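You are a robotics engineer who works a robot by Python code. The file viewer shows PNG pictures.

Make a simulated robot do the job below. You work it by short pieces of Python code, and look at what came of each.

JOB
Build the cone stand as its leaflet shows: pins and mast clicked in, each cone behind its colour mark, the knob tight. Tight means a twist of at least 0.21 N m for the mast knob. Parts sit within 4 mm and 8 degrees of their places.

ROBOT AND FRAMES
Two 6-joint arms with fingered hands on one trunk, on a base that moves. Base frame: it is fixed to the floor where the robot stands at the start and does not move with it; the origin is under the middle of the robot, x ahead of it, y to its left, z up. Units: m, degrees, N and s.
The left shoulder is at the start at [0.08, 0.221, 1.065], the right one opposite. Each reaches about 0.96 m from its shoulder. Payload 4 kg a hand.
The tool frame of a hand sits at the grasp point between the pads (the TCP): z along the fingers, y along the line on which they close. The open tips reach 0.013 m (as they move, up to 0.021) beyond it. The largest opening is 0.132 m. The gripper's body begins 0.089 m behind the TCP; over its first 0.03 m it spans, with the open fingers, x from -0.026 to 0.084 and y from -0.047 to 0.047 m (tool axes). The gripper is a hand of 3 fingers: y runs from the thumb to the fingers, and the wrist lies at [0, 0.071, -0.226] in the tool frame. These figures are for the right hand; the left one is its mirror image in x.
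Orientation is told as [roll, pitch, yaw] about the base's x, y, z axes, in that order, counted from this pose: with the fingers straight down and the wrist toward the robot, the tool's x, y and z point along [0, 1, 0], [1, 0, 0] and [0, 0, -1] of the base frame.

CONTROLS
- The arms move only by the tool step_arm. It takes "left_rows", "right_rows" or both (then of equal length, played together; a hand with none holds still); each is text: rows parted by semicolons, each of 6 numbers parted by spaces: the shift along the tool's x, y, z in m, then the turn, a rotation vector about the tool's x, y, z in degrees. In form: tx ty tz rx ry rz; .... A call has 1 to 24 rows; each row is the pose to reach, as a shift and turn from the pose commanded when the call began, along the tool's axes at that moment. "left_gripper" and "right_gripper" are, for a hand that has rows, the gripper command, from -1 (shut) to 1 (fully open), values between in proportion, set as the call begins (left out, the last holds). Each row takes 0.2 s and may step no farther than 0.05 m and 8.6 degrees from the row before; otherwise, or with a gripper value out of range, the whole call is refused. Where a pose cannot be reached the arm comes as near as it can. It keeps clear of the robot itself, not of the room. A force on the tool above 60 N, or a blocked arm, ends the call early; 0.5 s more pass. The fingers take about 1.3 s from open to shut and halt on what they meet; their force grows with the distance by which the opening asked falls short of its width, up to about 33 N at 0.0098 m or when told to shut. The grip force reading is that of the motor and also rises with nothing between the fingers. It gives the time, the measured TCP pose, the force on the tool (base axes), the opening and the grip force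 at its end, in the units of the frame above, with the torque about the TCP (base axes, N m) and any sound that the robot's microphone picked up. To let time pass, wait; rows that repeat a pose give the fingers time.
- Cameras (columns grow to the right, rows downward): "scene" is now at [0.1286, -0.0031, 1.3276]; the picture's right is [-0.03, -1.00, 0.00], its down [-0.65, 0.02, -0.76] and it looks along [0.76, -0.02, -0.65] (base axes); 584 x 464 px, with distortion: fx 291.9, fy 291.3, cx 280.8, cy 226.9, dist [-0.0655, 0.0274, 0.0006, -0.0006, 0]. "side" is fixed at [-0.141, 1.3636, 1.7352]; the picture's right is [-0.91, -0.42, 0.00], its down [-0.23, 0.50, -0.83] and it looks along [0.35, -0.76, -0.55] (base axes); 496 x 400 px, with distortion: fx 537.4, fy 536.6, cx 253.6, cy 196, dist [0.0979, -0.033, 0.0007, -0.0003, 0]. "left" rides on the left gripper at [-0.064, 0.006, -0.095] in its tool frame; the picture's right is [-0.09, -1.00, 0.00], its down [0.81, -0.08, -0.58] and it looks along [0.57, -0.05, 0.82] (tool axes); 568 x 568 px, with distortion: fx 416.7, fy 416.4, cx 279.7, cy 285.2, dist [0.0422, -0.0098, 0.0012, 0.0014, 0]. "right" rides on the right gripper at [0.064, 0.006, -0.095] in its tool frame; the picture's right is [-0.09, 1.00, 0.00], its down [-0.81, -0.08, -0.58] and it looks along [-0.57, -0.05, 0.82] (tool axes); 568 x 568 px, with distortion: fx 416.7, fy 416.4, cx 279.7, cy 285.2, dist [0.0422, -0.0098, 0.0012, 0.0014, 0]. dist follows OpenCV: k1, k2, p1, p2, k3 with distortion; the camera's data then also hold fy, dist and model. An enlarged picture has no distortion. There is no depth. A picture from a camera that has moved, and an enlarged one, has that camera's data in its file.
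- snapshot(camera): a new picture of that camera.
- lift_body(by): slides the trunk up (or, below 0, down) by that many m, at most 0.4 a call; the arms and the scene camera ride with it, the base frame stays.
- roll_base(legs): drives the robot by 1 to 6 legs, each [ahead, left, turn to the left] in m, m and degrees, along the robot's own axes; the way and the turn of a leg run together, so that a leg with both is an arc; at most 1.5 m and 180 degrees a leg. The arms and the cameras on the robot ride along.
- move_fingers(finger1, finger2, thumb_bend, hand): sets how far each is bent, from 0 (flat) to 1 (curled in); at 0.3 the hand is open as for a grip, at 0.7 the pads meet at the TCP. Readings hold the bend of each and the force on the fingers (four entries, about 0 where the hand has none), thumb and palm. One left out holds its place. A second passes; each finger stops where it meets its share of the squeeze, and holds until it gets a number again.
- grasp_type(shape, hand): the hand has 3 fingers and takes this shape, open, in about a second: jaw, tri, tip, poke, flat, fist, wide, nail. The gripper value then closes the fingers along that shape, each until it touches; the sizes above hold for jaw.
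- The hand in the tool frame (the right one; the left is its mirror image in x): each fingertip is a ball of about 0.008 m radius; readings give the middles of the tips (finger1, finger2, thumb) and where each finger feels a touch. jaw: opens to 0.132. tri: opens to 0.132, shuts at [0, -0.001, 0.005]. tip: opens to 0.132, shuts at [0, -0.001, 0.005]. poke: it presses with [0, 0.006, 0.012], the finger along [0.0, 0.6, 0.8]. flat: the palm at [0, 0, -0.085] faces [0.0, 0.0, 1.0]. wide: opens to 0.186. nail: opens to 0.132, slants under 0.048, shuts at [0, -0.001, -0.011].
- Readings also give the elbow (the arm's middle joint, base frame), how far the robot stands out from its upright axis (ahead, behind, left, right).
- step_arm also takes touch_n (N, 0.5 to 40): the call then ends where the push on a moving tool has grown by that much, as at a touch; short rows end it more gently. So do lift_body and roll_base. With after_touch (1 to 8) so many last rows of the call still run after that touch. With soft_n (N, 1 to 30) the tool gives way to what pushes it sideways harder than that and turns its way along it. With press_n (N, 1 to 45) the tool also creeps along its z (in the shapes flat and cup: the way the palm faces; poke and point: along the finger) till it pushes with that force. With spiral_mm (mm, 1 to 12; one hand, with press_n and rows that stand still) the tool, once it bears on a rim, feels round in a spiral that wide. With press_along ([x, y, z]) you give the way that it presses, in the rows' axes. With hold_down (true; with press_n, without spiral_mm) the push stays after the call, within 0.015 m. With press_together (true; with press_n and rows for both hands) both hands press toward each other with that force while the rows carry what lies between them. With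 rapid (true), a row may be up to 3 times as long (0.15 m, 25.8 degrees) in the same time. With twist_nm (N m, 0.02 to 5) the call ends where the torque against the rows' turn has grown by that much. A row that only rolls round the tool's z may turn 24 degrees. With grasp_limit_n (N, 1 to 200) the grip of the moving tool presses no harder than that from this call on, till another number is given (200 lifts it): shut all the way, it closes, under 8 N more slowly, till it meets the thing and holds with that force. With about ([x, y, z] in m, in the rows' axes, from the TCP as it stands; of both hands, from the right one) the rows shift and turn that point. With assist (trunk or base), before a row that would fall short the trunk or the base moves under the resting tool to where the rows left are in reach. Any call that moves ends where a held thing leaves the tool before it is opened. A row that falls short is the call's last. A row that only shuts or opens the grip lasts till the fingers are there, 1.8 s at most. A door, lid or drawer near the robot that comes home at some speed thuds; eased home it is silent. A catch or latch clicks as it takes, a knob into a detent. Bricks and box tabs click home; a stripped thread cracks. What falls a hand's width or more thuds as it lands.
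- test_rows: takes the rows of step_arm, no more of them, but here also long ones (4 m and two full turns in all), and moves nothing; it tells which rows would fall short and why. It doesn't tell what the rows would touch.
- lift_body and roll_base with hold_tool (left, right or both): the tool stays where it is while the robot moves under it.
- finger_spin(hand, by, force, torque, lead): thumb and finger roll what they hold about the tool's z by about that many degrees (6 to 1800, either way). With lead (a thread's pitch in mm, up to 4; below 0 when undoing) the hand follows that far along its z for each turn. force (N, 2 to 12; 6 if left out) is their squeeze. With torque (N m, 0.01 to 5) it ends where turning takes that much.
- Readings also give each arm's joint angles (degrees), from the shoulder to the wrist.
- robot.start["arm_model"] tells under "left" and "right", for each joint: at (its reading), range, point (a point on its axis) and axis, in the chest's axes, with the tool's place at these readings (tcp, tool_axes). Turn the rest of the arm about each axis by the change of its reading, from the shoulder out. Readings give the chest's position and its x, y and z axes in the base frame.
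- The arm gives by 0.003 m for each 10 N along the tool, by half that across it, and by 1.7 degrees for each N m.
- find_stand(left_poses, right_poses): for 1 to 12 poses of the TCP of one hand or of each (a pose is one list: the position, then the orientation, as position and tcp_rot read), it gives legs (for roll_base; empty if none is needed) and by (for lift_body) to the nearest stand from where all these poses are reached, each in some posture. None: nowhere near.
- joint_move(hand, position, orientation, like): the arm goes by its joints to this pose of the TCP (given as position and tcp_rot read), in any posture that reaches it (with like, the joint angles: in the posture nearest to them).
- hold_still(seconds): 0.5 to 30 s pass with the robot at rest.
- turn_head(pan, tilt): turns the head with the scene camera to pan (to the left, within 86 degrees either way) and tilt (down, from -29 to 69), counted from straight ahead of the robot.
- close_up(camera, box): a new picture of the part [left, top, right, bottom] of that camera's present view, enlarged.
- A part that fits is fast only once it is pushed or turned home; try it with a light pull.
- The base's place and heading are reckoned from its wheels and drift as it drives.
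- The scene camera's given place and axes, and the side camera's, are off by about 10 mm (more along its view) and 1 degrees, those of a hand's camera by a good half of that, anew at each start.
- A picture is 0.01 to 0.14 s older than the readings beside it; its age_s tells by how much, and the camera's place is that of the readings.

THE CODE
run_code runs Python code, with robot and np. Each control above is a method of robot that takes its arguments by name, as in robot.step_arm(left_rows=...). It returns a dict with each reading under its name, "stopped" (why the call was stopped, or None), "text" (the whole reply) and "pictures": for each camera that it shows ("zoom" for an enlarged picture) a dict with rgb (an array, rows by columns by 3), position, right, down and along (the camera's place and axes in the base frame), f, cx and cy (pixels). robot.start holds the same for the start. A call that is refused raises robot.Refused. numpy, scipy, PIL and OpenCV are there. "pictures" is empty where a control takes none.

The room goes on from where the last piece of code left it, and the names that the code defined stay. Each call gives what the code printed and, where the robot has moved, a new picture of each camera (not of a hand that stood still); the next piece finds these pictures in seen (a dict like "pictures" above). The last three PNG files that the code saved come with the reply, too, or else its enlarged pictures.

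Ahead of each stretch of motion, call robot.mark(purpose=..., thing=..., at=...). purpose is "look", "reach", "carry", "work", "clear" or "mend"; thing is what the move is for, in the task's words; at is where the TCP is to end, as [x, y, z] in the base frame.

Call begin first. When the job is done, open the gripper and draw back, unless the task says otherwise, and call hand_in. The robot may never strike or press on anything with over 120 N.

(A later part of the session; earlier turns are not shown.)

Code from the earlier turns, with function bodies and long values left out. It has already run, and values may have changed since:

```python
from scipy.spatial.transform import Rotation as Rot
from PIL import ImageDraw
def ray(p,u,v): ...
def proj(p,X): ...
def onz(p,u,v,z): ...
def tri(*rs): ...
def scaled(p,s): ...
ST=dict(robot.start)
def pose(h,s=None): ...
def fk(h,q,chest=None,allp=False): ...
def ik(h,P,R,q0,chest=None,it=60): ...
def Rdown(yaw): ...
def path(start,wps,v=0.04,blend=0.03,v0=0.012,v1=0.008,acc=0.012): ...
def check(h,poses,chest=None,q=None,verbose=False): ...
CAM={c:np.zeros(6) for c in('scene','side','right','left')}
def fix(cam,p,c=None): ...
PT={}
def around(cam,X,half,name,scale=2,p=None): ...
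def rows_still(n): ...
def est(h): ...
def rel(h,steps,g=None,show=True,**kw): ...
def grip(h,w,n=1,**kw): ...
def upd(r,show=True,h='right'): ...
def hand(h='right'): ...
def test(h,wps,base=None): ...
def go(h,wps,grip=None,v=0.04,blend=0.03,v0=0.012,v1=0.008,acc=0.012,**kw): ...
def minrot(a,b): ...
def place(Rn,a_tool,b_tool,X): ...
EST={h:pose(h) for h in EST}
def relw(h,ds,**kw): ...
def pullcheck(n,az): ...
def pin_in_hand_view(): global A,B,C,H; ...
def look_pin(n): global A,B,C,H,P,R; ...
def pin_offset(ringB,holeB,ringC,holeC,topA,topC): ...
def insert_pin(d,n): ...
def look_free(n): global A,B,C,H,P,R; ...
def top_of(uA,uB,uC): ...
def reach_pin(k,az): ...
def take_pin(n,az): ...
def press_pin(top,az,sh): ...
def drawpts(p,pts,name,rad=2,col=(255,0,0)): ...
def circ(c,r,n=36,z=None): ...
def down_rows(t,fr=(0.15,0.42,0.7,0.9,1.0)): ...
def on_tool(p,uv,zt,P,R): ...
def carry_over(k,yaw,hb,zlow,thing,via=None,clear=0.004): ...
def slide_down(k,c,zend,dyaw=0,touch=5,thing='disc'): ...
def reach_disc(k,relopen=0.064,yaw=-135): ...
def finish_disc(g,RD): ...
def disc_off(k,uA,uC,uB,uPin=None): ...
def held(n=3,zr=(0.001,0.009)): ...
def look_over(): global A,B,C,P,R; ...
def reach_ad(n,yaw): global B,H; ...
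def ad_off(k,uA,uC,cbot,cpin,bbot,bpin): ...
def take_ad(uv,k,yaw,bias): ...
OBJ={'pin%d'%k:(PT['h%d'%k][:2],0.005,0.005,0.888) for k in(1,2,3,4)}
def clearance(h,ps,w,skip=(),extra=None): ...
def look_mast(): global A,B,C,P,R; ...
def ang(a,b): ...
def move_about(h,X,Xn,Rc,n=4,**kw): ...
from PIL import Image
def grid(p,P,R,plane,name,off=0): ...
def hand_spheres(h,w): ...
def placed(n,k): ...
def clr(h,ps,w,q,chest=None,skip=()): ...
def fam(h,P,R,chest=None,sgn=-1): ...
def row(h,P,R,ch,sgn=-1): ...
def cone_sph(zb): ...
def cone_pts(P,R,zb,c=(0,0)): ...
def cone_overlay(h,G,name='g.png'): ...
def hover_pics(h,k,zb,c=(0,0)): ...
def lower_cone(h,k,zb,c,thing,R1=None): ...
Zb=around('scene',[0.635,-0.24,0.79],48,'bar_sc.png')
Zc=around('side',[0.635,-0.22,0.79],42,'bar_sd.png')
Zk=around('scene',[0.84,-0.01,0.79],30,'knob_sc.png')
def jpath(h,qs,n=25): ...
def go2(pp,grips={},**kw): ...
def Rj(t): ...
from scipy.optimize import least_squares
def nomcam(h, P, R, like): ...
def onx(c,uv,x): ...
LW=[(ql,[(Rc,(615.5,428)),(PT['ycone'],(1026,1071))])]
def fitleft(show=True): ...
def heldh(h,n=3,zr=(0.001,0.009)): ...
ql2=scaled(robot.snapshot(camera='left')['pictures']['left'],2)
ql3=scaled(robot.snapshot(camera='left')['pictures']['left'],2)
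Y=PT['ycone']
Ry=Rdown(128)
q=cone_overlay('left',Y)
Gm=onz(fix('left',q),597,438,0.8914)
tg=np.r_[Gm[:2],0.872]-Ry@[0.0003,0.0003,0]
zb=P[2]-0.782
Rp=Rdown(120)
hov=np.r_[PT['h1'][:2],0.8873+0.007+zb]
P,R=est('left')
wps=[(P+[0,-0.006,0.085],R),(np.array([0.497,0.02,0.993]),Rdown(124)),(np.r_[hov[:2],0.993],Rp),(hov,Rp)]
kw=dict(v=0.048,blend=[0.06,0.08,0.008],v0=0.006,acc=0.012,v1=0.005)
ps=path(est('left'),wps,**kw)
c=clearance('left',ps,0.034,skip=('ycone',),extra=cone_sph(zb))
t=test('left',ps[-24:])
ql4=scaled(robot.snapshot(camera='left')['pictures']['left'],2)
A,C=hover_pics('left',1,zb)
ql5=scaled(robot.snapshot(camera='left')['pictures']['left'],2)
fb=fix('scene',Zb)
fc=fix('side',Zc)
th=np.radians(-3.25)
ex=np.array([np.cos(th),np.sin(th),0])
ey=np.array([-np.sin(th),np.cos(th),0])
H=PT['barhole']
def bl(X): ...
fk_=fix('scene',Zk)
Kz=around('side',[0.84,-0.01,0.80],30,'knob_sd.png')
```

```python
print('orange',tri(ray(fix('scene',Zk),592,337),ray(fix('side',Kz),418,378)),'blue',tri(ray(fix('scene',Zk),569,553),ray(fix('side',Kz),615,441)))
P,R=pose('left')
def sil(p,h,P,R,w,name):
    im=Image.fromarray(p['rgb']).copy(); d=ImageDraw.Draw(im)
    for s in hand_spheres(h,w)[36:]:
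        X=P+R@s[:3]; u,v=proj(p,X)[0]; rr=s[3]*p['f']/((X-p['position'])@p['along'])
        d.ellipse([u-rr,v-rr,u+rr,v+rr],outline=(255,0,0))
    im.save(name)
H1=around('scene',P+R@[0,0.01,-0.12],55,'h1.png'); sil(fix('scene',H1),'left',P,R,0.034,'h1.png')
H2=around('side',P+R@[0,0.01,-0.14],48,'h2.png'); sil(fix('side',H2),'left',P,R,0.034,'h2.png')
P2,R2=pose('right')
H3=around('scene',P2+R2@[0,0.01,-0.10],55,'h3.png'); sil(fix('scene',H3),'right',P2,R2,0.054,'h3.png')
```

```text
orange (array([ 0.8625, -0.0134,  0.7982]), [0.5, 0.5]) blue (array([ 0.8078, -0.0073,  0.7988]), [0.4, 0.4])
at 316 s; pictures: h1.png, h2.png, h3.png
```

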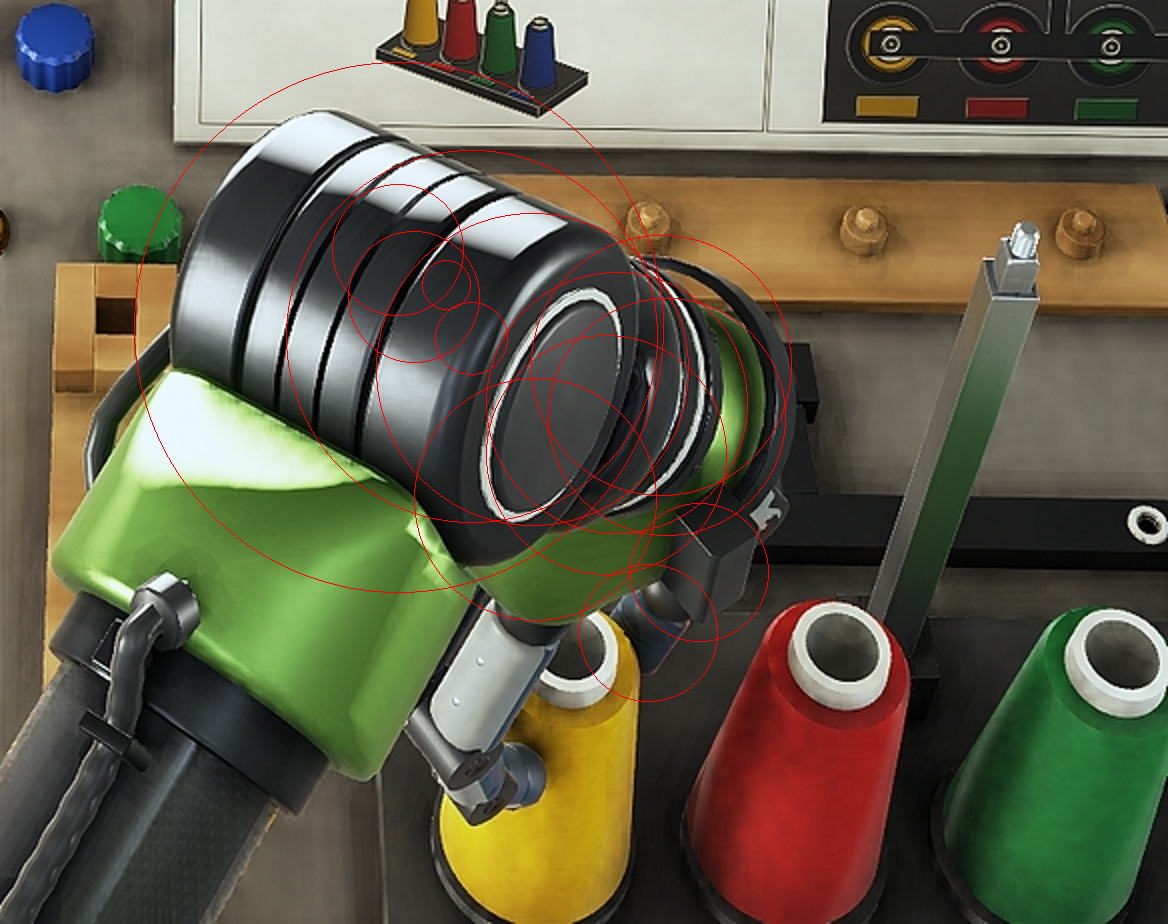

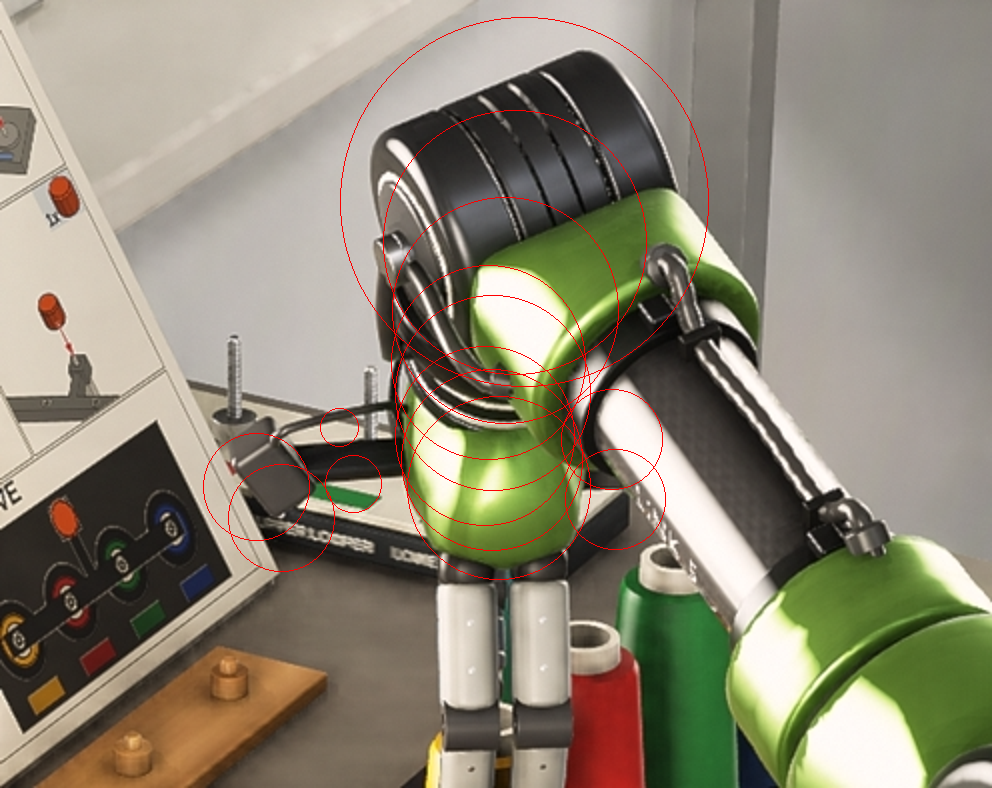

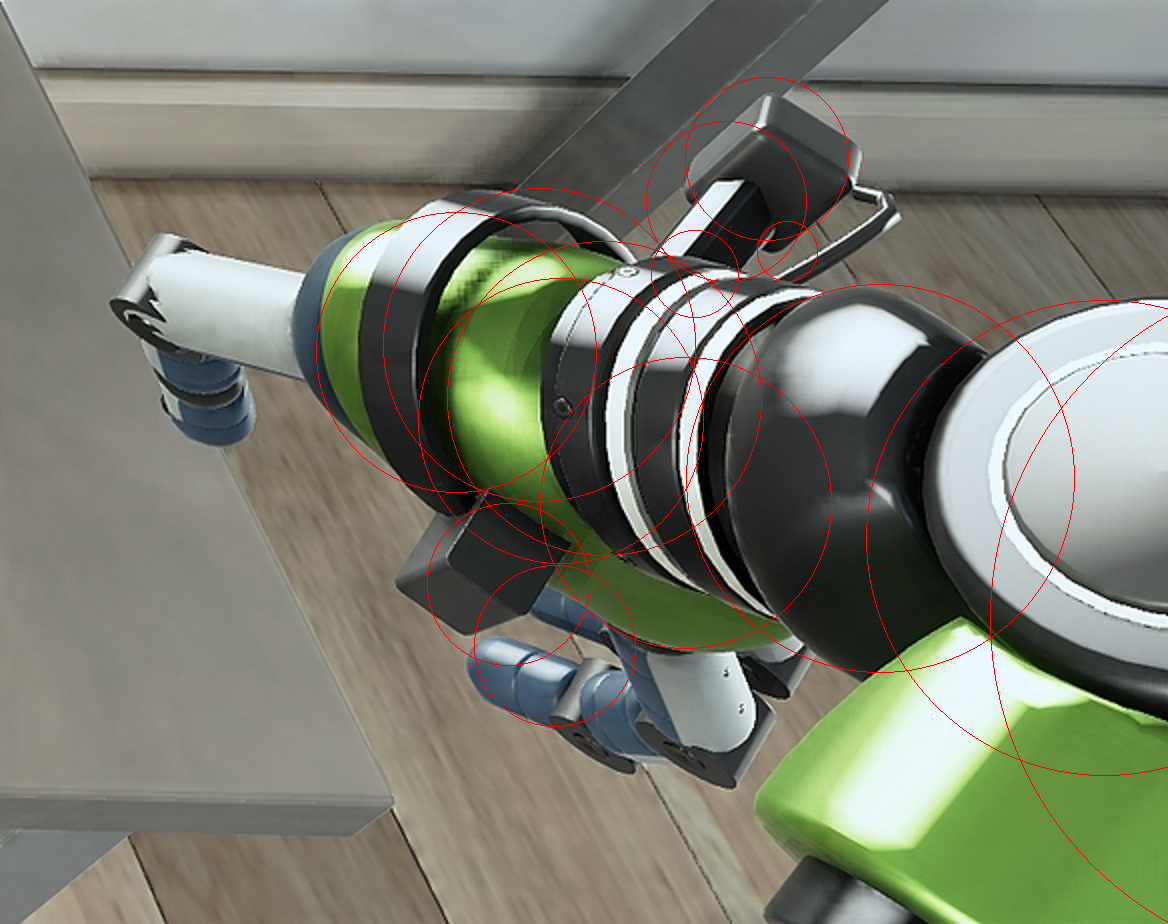

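```python
_hs=hand_spheres
def hand_spheres(h,w):
    S=_hs('right',w)[:36].tolist()
    S+=[[0,-0.018,-0.112,0.028],[0,0.02,-0.112,0.028],[0,0,-0.112,0.028],[0,0,-0.135,0.031],[0,-0.012,-0.138,0.031],[0,0.022,-0.168,0.033],[0,0.036,-0.184,0.033],[0,0.05,-0.205,0.039],[0,0.071,-0.226,0.052],
        [0.068,0.006,-0.102,0.016],[0.075,0.006,-0.112,0.016],[0.045,0.006,-0.113,0.009],[0.05,0.012,-0.13,0.006],[-0.037,0.005,-0.104,0.012],[-0.037,0.001,-0.122,0.012]]
    S=np.array(S)
    if h=='left': S[:,0]*=-1
    return S
PT['knob']=np.array([0.8628,-0.0134,0.7985]); OBJ['bknob']=(np.array([0.808,-0.0073]),0.015,0.015,0.799); OBJ['spring']=(np.array([0.9072,-0.0196]),0.0135,0.006,0.799); OBJ['gknob']=(np.array([0.722,-0.036]),0.015,0.015,0.799)
placed('ycone',1); OBJ.pop('pin1',None)
for n in('green','bcone','rcone','ycone'): OBJ[n]=OBJ[n][:3]+(0.91,); OBJ[n+'t']=OBJ[n+'t'][:3]+(0.92,)
L0=np.array([0.7685,-0.0488,0.783]); L2=np.array([0.7779,0.0752,0.783]); up=ex*0.5+np.array([0,0,0.866])
pts=[L+up*s for L in(L0,L2) for s in np.linspace(0,0.305,12)]
A=around('scene',[0.85,0.01,0.9],60,'a.png'); drawpts(fix('scene',A),pts,'a.png')
C=around('side',[0.85,0.01,0.9],90,'c.png'); drawpts(fix('side',C),pts,'c.png')
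def leafd(X,rad):
    nn=-ex*0.866+np.array([0,0,0.5]); out=[]
    for L,sg in((L0,1),(L2,-1)):
        D=X-L; u=D@up; n_=D@nn; s=sg*(D@ey)
        out.append(np.sqrt(np.maximum(np.maximum(-u,u-0.305),0)**2+np.maximum(np.maximum(n_,-n_-0.004),0)**2+np.maximum(s,0)**2)-rad)
    return out
def objd(X,rad,n):
    c,r0,r1,top=OBJ[n]; rr=r0+(r1-r0)*np.clip((X[:,2]-0.782)/(top-0.782),0,1)
    return np.hypot(np.maximum(np.linalg.norm(X[:,:2]-c,axis=1)-rr,0),np.maximum(X[:,2]-top,0))-rad
def kcl(P,R,w=0.04,h='left'):
    S=hand_spheres(h,w); X=P+S[:,:3]@R.T; a,b=leafd(X,S[:,3])
    return [(round(d.min()*1e3,1),int(d.argmin())) for d in (a,b,objd(X,S[:,3],'bknob'),objd(X,S[:,3],'spring'))]
K=PT['knob']; Pk=np.r_[K[:2],0.7965]
for yaw in (100,110,120,130,140,150,160):
    for tilt in (0,4,8):
        Rk_=Rot.from_rotvec(-ex*np.radians(tilt)).as_matrix()@Rdown(yaw)
        print(yaw,tilt,kcl(Pk,Rk_))
```

```text
100 0 [(np.float64(-1.9), 40), (np.float64(5.9), 44), (np.float64(19.2), 12), (np.float64(27.1), 24)]
100 4 [(np.float64(7.0), 36), (np.float64(1.4), 44), (np.float64(19.0), 12), (np.float64(28.1), 24)]
100 8 [(np.float64(14.1), 36), (np.float64(-1.8), 44), (np.float64(18.7), 12), (np.float64(29.1), 24)]
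110 0 [(np.float64(-1.0), 40), (np.float64(16.8), 44), (np.float64(13.9), 12), (np.float64(22.3), 24)]
110 4 [(np.float64(8.5), 40), (np.float64(11.8), 44), (np.float64(13.7), 12), (np.float64(23.2), 24)]
110 8 [(np.float64(16.0), 36), (np.float64(6.3), 42), (np.float64(13.4), 12), (np.float64(24.1), 24)]
120 0 [(np.float64(0.2), 40), (np.float64(27.5), 44), (np.float64(8.6), 13), (np.float64(17.3), 24)]
120 4 [(np.float64(9.7), 40), (np.float64(21.2), 43), (np.float64(8.6), 13), (np.float64(18.2), 24)]
120 8 [(np.float64(18.4), 36), (np.float64(12.0), 42), (np.float64(8.5), 12), (np.float64(19.0), 24)]
130 0 [(np.float64(1.7), 40), (np.float64(35.0), 8), (np.float64(3.3), 13), (np.float64(12.3), 24)]
130 4 [(np.float64(11.2), 40), (np.float64(27.8), 42), (np.float64(3.3), 13), (np.float64(13.1), 24)]
130 8 [(np.float64(20.7), 40), (np.float64(17.5), 41), (np.float64(3.3), 14), (np.float64(13.8), 24)]
140 0 [(np.float64(2.0), 50), (np.float64(33.9), 46), (np.float64(-0.9), 14), (np.float64(7.4), 24)]
140 4 [(np.float64(9.5), 49), (np.float64(28.8), 48), (np.float64(-1.3), 14), (np.float64(8.1), 24)]
140 8 [(np.float64(16.9), 49), (np.float64(21.2), 41), (np.float64(-1.6), 14), (np.float64(8.8), 24)]
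150 0 [(np.float64(-3.3), 50), (np.float64(22.2), 46), (np.float64(-3.1), 13), (np.float64(3.0), 24)]
150 4 [(np.float64(5.2), 50), (np.float64(22.4), 48), (np.float64(-3.4), 14), (np.float64(3.6), 24)]
150 8 [(np.float64(12.7), 49), (np.float64(16.9), 48), (np.float64(-3.7), 14), (np.float64(4.1), 24)]
160 0 [(np.float64(-6.5), 50), (np.float64(10.7), 46), (np.float64(-3.1), 14), (np.float64(-0.8), 26)]
160 4 [(np.float64(2.1), 50), (np.float64(11.6), 46), (np.float64(-3.1), 14), (np.float64(-0.5), 26)]
160 8 [(np.float64(9.6), 49), (np.float64(11.1), 48), (np.float64(-3.1), 14), (np.float64(-0.3), 26)]
at 316 s; pictures: a.png, c.png
```

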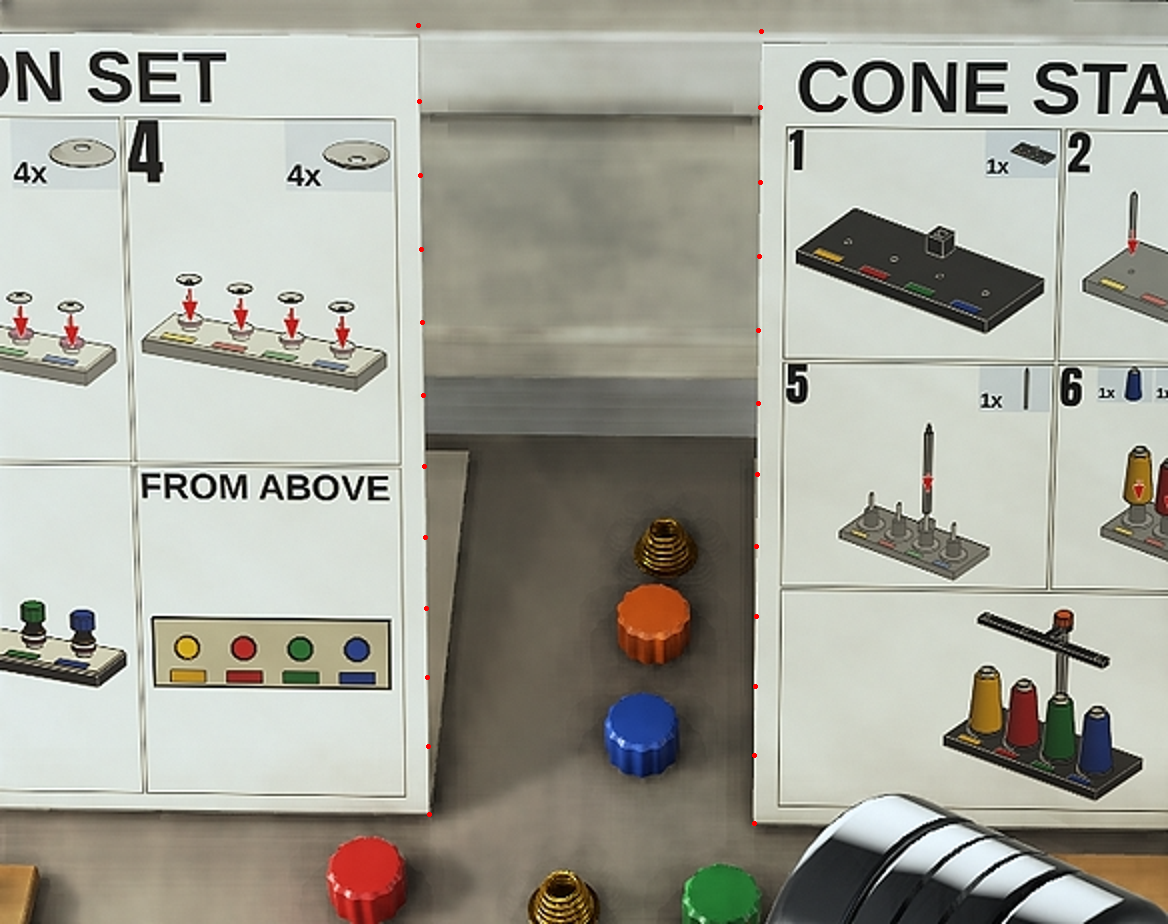

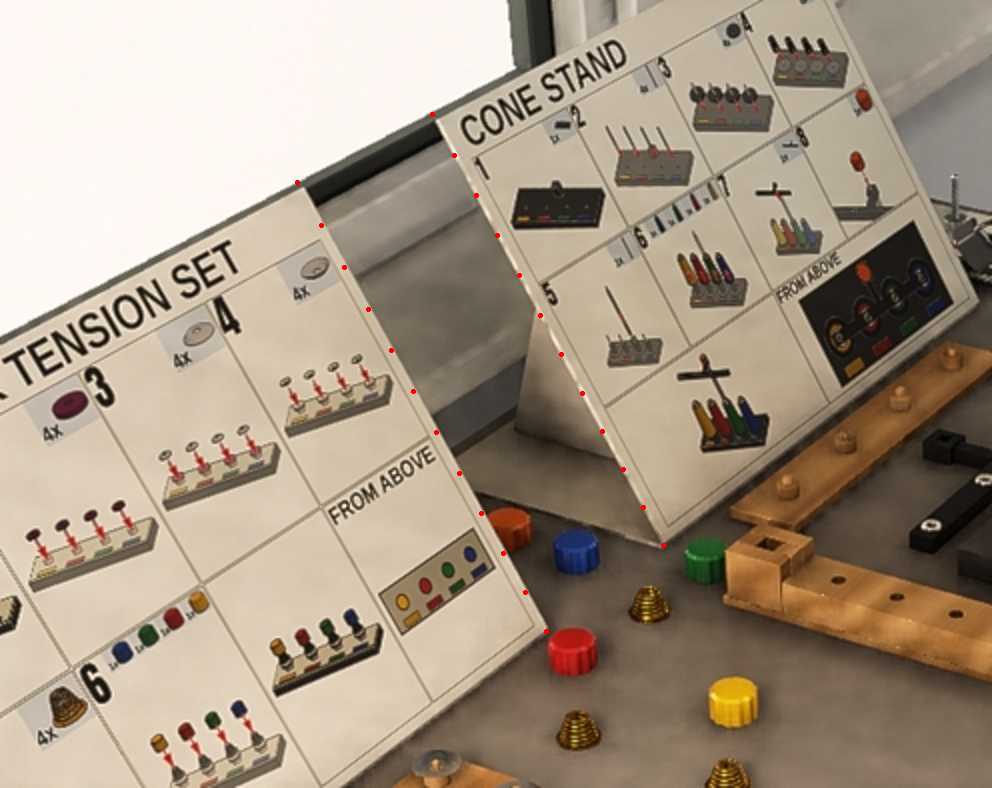

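```python
Rbar=Rdown(86.75); M=PT['stud']
T={'barpick':(np.r_[H[:2],0.795],Rbar),'barhov':(np.r_[M[:2],1.055],Rbar),'knobpick':(Pk,Rdown(122)),'knobhov':(np.r_[M[:2],1.065],Rdown(100)),'k60':(np.r_[M[:2],1.04],Rdown(60)),'k120':(np.r_[M[:2],1.04],Rdown(120))}
for d,dy in ((0.15,0),(0.18,0),(0.2,0),(0.22,0),(0.2,-0.03)):
    for cz in (1.3935,1.35):
        ch=[0.002+d,dy,cz]; print(d,dy,cz)
        for k,(p,r_) in T.items():
            qq,t=row('left',p,r_,ch); print('     ',k,t, None if qq is None else np.round(fk('left',qq,ch,True)[2][3],2))
print(ST['stands out'],ST['robot x, y, heading'])
```

```text
0.15 0 1.3935
      barpick ([-42, 37, 43, 36, -58, 115], 41) [0.42 0.05 1.12]
      barhov ([-51, 31, 98, 26, -97, 148], 18) [0.37 0.05 1.09]
      knobpick None None
      knobhov ([-52, 31, 101, 18, -95, 160], 12) [0.37 0.04 1.09]
      k60 ([-49, 33, 91, 39, -105, 126], 10) [0.39 0.04 1.1 ]
      k120 ([-55, 28, 101, 3, -89, 176], -4) [0.35 0.05 1.08]
0.15 0 1.35
      barpick ([-42, 35, 54, 33, -65, 121], 50) [0.41 0.06 1.06]
      barhov ([-51, 35, 100, 27, -102, 151], 13) [0.39 0.03 1.06]
      knobpick ([-16, 44, 39, 32, -55, 126], 37) [0.5  0.14 1.11]
      knobhov ([-52, 35, 103, 18, -100, 161], 11) [0.38 0.03 1.06]
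      k60 ([-49, 37, 93, 40, -110, 130], 5) [0.4  0.03 1.07]
      k120 ([-55, 32, 103, 3, -95, 176], -4) [0.36 0.03 1.05]
0.18 0 1.3935
      barpick ([-44, 31, 53, 34, -60, 120], 51) [0.42 0.06 1.09]
      barhov ([-53, 29, 103, 25, -98, 151], 17) [0.39 0.05 1.08]
      knobpick ([-17, 38, 41, 32, -52, 125], 39) [0.51 0.14 1.12]
      knobhov ([-55, 28, 105, 16, -96, 162], 10) [0.38 0.05 1.08]
      k60 ([-51, 31, 96, 39, -106, 129], 9) [0.4  0.05 1.09]
      k120 ([-58, 26, 105, 2, -91, 178], -6) [0.37 0.06 1.07]
0.18 0 1.35
      barpick ([-44, 30, 62, 32, -67, 125], 47) [0.42 0.07 1.05]
      barhov ([-53, 33, 104, 25, -103, 153], 12) [0.4  0.03 1.06]
      knobpick ([-17, 74, -28, 63, -28, 87], -30) [0.62 0.11 1.29]
      knobhov ([-55, 33, 107, 16, -102, 164], 8) [0.4  0.03 1.06]
      k60 ([-51, 34, 98, 40, -110, 133], 5) [0.41 0.03 1.06]
      k120 ([-58, 30, 107, 2, -97, 178], -6) [0.38 0.04 1.04]
0.2 0 1.3935
      barpick ([-46, 28, 58, 33, -61, 123], 49) [0.43 0.07 1.08]
      barhov ([-55, 27, 105, 24, -98, 153], 17) [0.4  0.05 1.08]
      knobpick ([-18, 69, -26, 67, -27, 82], -28) [0.63 0.11 1.3 ]
      knobhov ([-57, 27, 107, 15, -97, 164], 8) [0.39 0.05 1.08]
      k60 ([-53, 29, 99, 38, -106, 131], 9) [0.41 0.05 1.09]
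      k120 ([-60, 24, 107, 0, -91, 180], -8) [0.38 0.06 1.07]
0.2 0 1.35
      barpick ([-46, 27, 66, 31, -68, 127], 45) [0.42 0.07 1.04]
      barhov ([-55, 31, 107, 24, -104, 155], 11) [0.41 0.03 1.05]
      knobpick ([-18, 32, 60, 28, -62, 133], 39) [0.5  0.15 1.05]
      knobhov ([-57, 32, 109, 15, -102, 165], 7) [0.41 0.03 1.05]
      k60 ([-53, 33, 101, 39, -110, 135], 5) [0.42 0.03 1.06]
      k120 ([-60, 28, 109, 0, -98, 180], -8) [0.39 0.04 1.04]
0.22 0 1.3935
      barpick ([-47, 26, 62, 32, -62, 125], 47) [0.43 0.08 1.07]
      barhov ([-57, 26, 108, 23, -99, 154], 16) [0.41 0.05 1.07]
      knobpick ([-18, 29, 57, 29, -57, 130], 42) [0.5  0.15 1.08]
      knobhov ([-59, 26, 110, 14, -97, 165], 7) [0.4  0.05 1.07]
      k60 ([-55, 28, 101, 37, -106, 133], 9) [0.42 0.05 1.08]
      k120 ([-62, 23, 109, -1, -92, -179], -7) [0.39 0.06 1.06]
0.22 0 1.35
      barpick ([-47, 25, 70, 30, -68, 129], 43) [0.43 0.08 1.03]
      barhov ([-57, 30, 109, 23, -104, 157], 11) [0.42 0.04 1.05]
      knobpick ([-18, 28, 66, 27, -64, 135], 37) [0.5  0.15 1.04]
      knobhov ([-59, 30, 111, 14, -103, 167], 5) [0.42 0.03 1.05]
      k60 ([-55, 32, 103, 39, -111, 137], 4) [0.43 0.03 1.05]
      k120 ([-62, 27, 111, -1, -99, -179], -7) [0.4  0.04 1.03]
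0.2 -0.03 1.3935
      barpick ([-43, 24, 64, 33, -64, 122], 50) [0.42 0.06 1.07]
      barhov ([-53, 24, 110, 25, -101, 152], 14) [0.39 0.04 1.07]
      knobpick ([-15, 70, -29, 70, -28, 76], -31) [0.63 0.1  1.3 ]
      knobhov ([-55, 24, 113, 16, -99, 163], 9) [0.39 0.04 1.07]
      k60 ([-51, 26, 104, 39, -109, 131], 6) [0.41 0.04 1.07]
      k120 ([-58, 21, 112, 1, -94, 178], -6) [0.37 0.05 1.06]
0.2 -0.03 1.35
      barpick ([-43, 24, 72, 31, -71, 126], 44) [0.42 0.06 1.02]
      barhov ([-53, 29, 112, 26, -106, 155], 9) [0.41 0.02 1.04]
      knobpick ([-15, 30, 63, 29, -64, 131], 41) [0.49 0.13 1.04]
      knobhov ([-55, 29, 114, 17, -105, 165], 7) [0.4  0.02 1.04]
      k60 ([-51, 30, 106, 41, -113, 135], 2) [0.42 0.02 1.05]
      k120 ([-58, 25, 114, 2, -100, 179], -7) [0.38 0.03 1.03]
[0.587, 0.29, 0.319, 0.57] [-0.0002, 0.0008, 0.1]
at 316 s; pictures: none, as the robot has not moved
```

```python
P,R=est('left')
wps=[(P+[0.0,0.001,0.03],R),(P+[0.012,0.004,0.056],Rdown(112))]
kw=dict(v=0.025,blend=0.012,v0=0.008,acc=0.01,v1=0.008)
ps=path(est('left'),wps,**kw); print(clearance('left',ps,0.049))
Pe,Re=ps[-1]; c0=np.array(ST['chest position']); ql_=ik('left',Pe,Re,ST['left_joint angles'])[0]
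for d in np.linspace(0,0.2,5):
    print(round(d,2),{k:v[0] for k,v in clr('left',[(Pe+[d,0,0],Re)],0.049,ql_,c0+[d,0,0]).items()},{k:v[0] for k,v in clr('right',[(pose('right')[0]+[d,0,0],pose('right')[1])],0.054,ST['right_joint angles'],c0+[d,0,0]).items()})
robot.mark(purpose='clear',thing='yellow cone',at=Pe.tolist())
grip('left',0.049)
r=go('left',wps,**kw)
robot.mark(purpose='reach',thing='guide bar',at=[H[0],H[1],0.795])
r=upd(robot.roll_base(legs=[[0.19,0,0]]),True,'left'); EST={h:pose(h) for h in EST}
print(ST['robot x, y, heading'],ST['chest position'])
S1=around('scene',[0.55,-0.27,0.84],75,'a.png'); drawpts(fix('scene',S1),[PT[k] for k in('e1','e2','e3','e4','barhole','stud','baseFRtop','baseBRtop','baseFLtop','baseBLtop')],'a.png',col=(255,0,255))
S2=around('scene',[0.75,0.0,0.80],75,'b.png'); drawpts(fix('scene',S2),[PT[k] for k in('knob','r1','r2','r3','r4')]+[L0,L2],'b.png',col=(255,0,255))
```

```text
{'ycone': (0.0055, 0, 24), 'rcone': (0.0172, 0, 28), 'rconet': (0.0205, 0, 28), 'yconet': (0.0114, 1, 24)}
0.0 {'yconet': 0.0274} {}
0.05 {} {}
0.1 {} {}
0.15 {} {}
0.2 {} {}
t 317.4 stop: None | P [0.5071, -0.1363, 0.8989] [0.1, 0.0, 120.2] F [0.3, 0.6, 0.1] [-0.25, -0.13, 0.04] T [0.04, 0.02, 0.04] open 0.0491 gf 0.1
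t 319.0 stop: None | P [0.5196, -0.1337, 0.9548] [0.1, 0.0, 112.0] F [0.4, -0.7, -0.9]  T [0.03, -0.01, -0.02] open 0.0489 gf 0.1
t 320.5 stop: None | P [0.7064, -0.1328, 0.9534] [0.2, 0.0, 111.9] F [0.0, -0.1, -0.2]  T [0.01, 0.05, -0.04] open 0.0489 gf 0.1
[0.1919, -0.0013, 0.1] [0.1945, -0.0021, 1.3935]
at 320 s; pictures: scene, right, left, side, a.png, b.png
```

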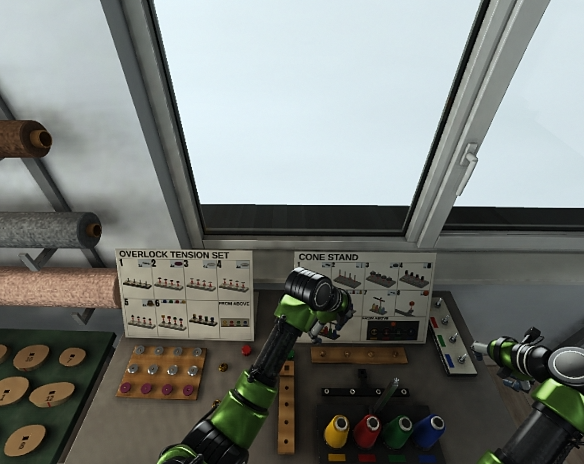

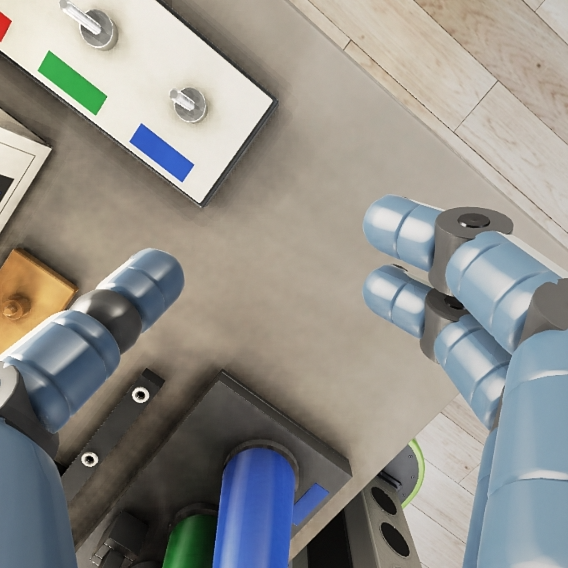

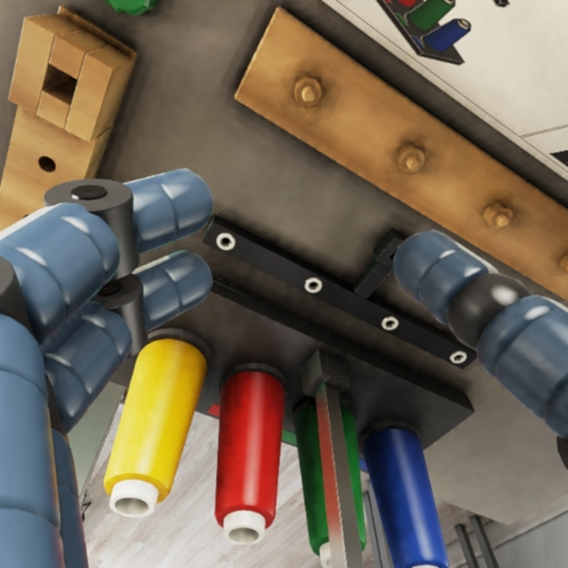

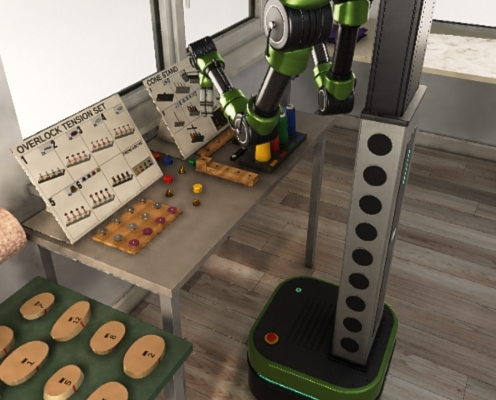

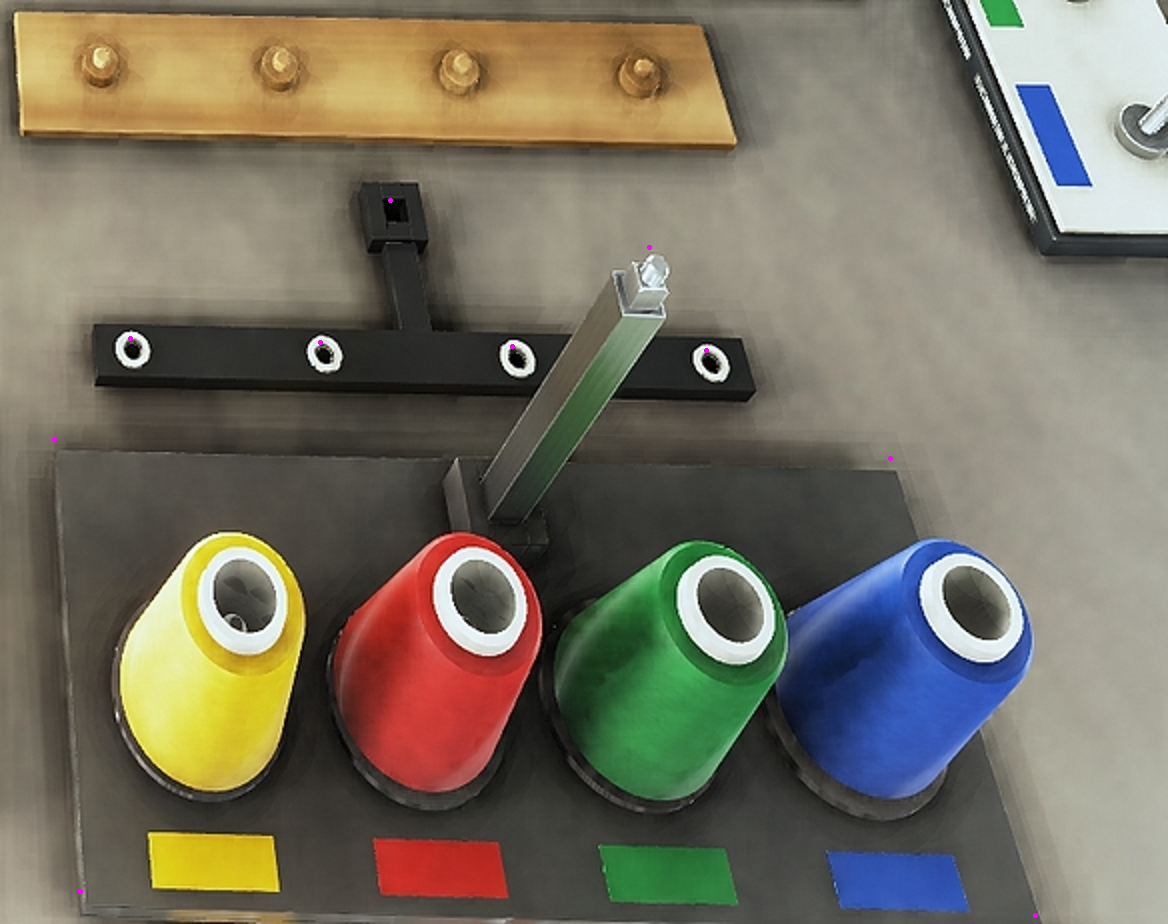

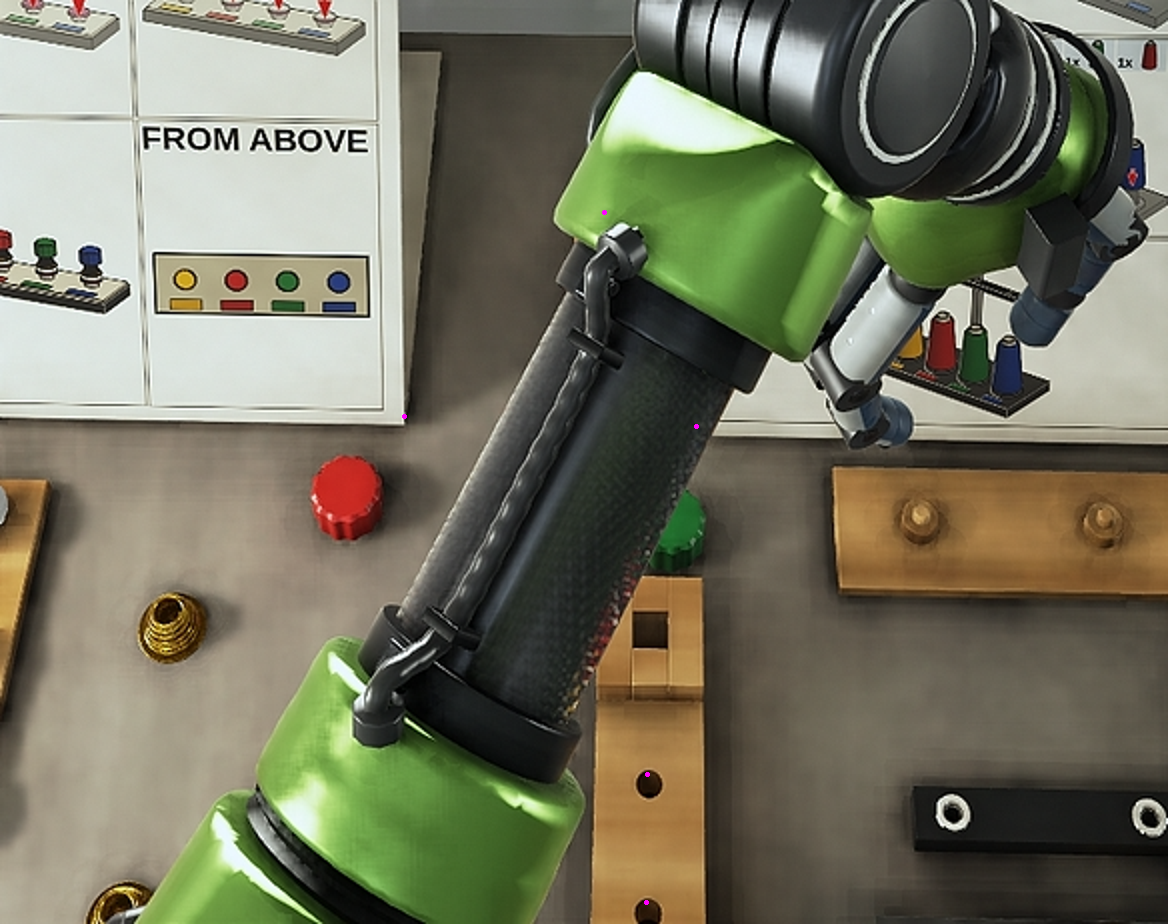

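```python
obs=[(S1,'e1',(132.5,350)),(S1,'e2',(324,354)),(S1,'e3',(517,358.5)),(S1,'e4',(711,363)),(S1,'barhole',(394.5,210)),(S1,'baseBLtop',(55,449.5)),(S1,'baseBRtop',(896,471.5)),(S1,'stud',(657,263)),(S2,'r4',(649,784)),(S2,'r3',(648,913)),(S2,'e1',(953,812))]
def T2(x,X):
    c=np.array([0.6,-0.2,0]); return Rot.from_euler('z',x[2],degrees=True).apply(np.array(X)-c)+c+[x[0],x[1],0]
def res(x): return np.concatenate([proj(fix('scene',p),T2(x,PT[k]))[0]-uv for p,k,uv in obs])
s=least_squares(res,[0,0,0],x_scale=[.001,.001,.1]); print(s.x,np.round(s.fun,1)); DR=s.x.copy()
ql6=scaled(robot.snapshot(camera='left')['pictures']['left'],2); ql6['_pose']=pose('left')
drawpts(fix('left',ql6),[T2(DR,PT[k]) for k in('e1','e2','e3','e4','barhole','r4','baseBRtop','d1','d2','d3')]+[T2(DR,X) for X in([0.5029,-0.2072,0.9192],)],'g.png',col=(255,0,255))
qr6=scaled(robot.snapshot(camera='right')['pictures']['right'],2); qr6['_pose']=pose('right')
drawpts(fix('right',qr6),[T2(DR,PT[k]) for k in('e3','e4','baseBRtop','baseFRtop','d4')],'r.png',col=(255,0,255))
```

```text
[-0.0039 -0.0003 -0.1547] [ 0.2 -1.2  0.  -0.5 -0.2 -0.3  0.1 -0.5 -0.2  1.   1.6  1.4  0.5  0.9 -1.8 -0.6  0.3  0.5 -0.1 -0.1  0.1 -0. ]
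at 320 s; pictures: g.png, r.png
```

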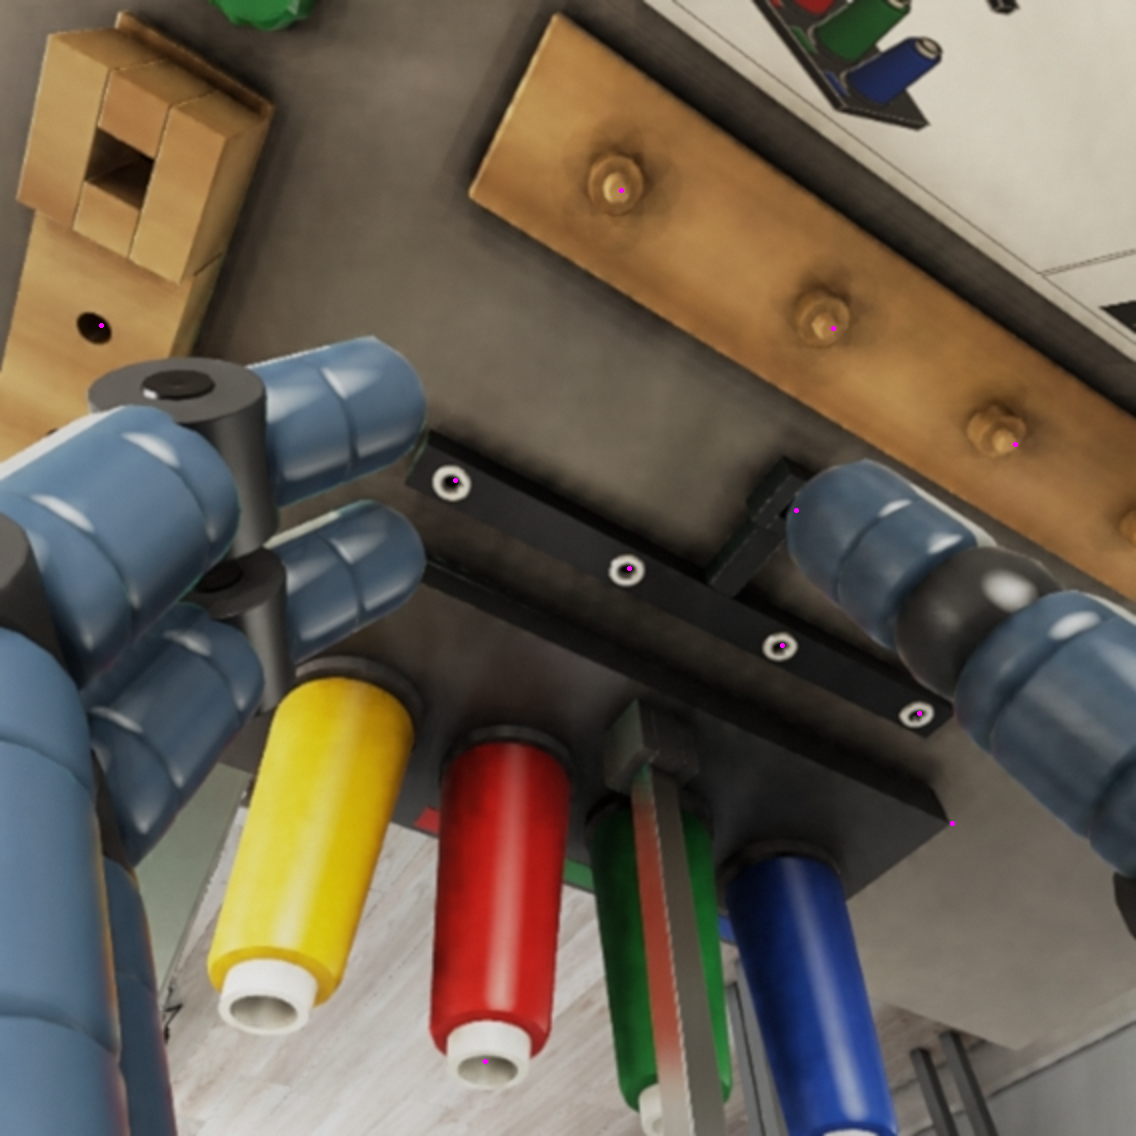

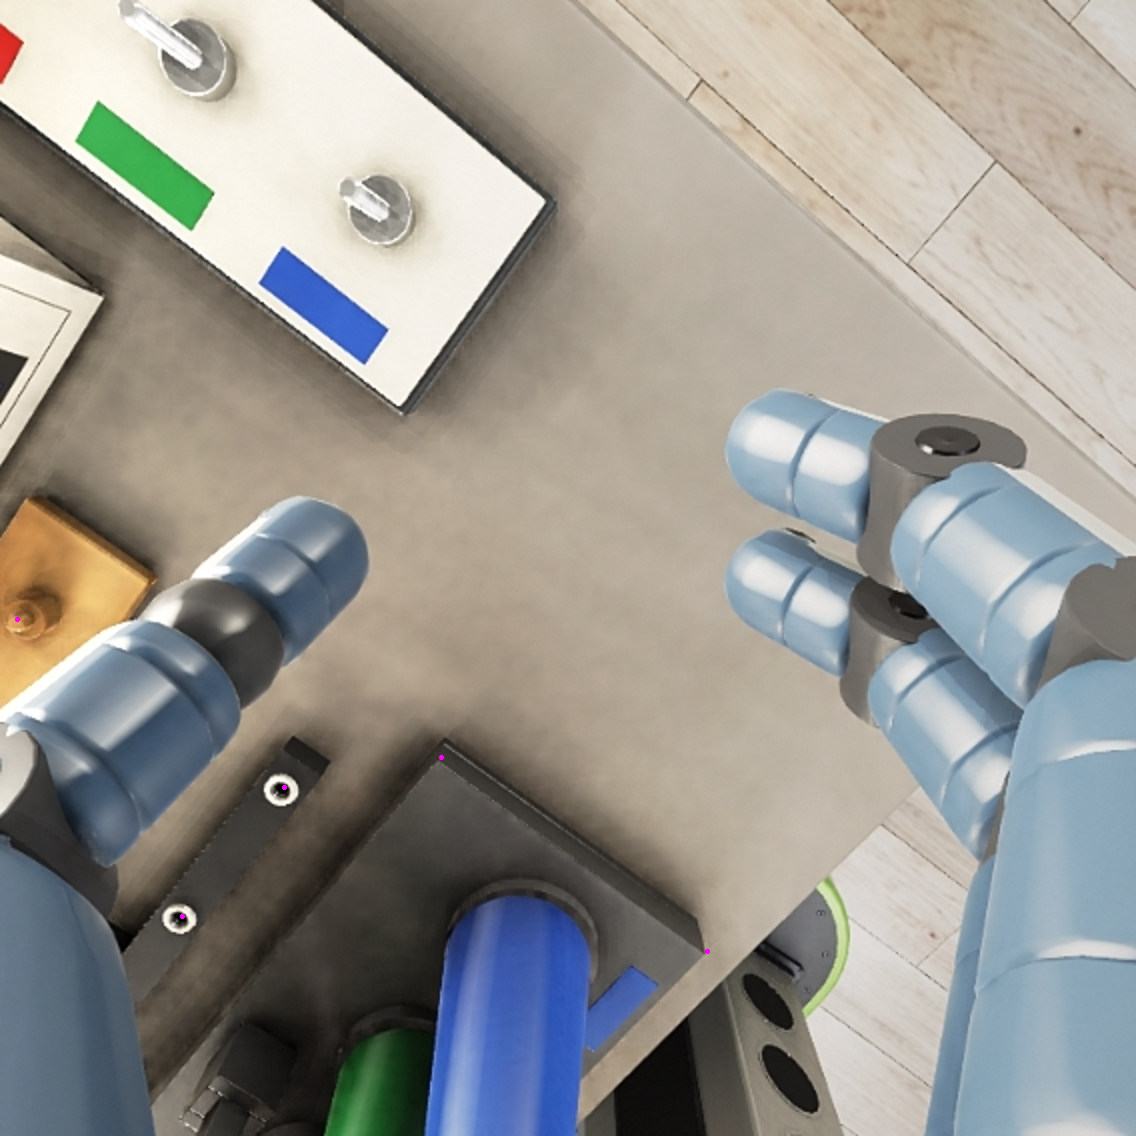

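```python
PT0={k:np.array(v).copy() for k,v in PT.items()}
PT={k:T2(DR,v) for k,v in PT0.items()}
for k,(c,a,b,t) in list(OBJ.items()): OBJ[k]=(T2(DR,np.r_[c,0])[:2],a,b,t)
L0=T2(DR,L0); L2=T2(DR,L2); Rd=Rot.from_euler('z',DR[2],degrees=True).as_matrix(); ex=Rd@ex; ey=Rd@ey; up=Rd@up
_fix0=fix
def fix(cam,p,c=None):
    q=_fix0(cam,p,c)
    if cam=='side':
        q['position']=T2(DR,q['position'])
        for k in('right','down','along'): q[k]=Rd@q[k]
    return q
LW.append((ql6,[(PT['e1'],(451,483)),(PT['e2'],(626.5,570.5)),(PT['e3'],(779.5,646.5)),(PT['e4'],(916,714.5)),(PT['r4'],(94,327.5)),(PT['baseBRtop'],(950,823)),(T2(DR,[0.5029,-0.2072,0.9192]),(487,1068))]))
LW.append((ql4,[(PT0['e2'],(997,18))]))
x=fitleft(); CAM['left']=x[:6].copy()
H=PT['barhole']; yb=np.degrees(np.arctan2(*(PT['e1']-PT['e4'])[[1,0]])); print(H,yb,PT['stud'])
Rbar=Rdown(yb)
P,R=est('left')
wps=[(np.r_[H[:2]+[0.008,0.012],0.86],Rbar),(np.r_[H[:2],0.835],Rbar),(np.r_[H[:2],0.816],Rbar)]
kw=dict(v=0.04,blend=[0.04,0.01],v0=0.012,acc=0.012,v1=0.007)
ps=path(est('left'),wps,**kw); print(len(ps),clearance('left',ps+[(np.r_[H[:2],0.795],Rbar)],0.036),check('left',ps),test('left',ps))
```

```text
[-0.0058  0.0046  0.0082 -0.0735 -0.2189  0.0293] [[-0.0013  0.0007 -0.    ]
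 [-0.0016  0.0006  0.0003]
 [ 0.      0.0034  0.0007]
 [-0.      0.0039  0.0016]
 [-0.0004 -0.0006 -0.0006]
 [-0.0004  0.001  -0.0004]] [ 0.5 -0.6  2.1  0.3 -0.1  0.8 -0.7  0.   1.2 -0.2 -0.4  0.1  0.1 -0.1 -1.1  0.6 -0.  -0.3  0.2 -1.3  0.5  0.3 -0.8 -0.2  0.   2.8  0.6 -0.6 -0.1 -0.   3.3
  1.3  0.3 -0.  -0.2 -0.3  0.1 -0.   0.6  0.1  0.7  0.4  0.3  0.7 -1.4 -0.6 -0.3 -0.5 -0.5 -0.4 -0.2 -0.3  0.8 -0.4 -0.7  0.6  1.  -0.1 -0.2  0. ]
[ 0.6574 -0.2431  0.7938] 86.59004557032574 [ 0.5487 -0.2466  1.0335]
8 {} {'n': 8, 'margin': 23, 'err': np.float64(0.0), 'jump': 7, 'q': array([-45.,  28.,   0.,  62.,  32., -64., 124.])} every row is in reach
at 320 s; pictures: scene, side
```

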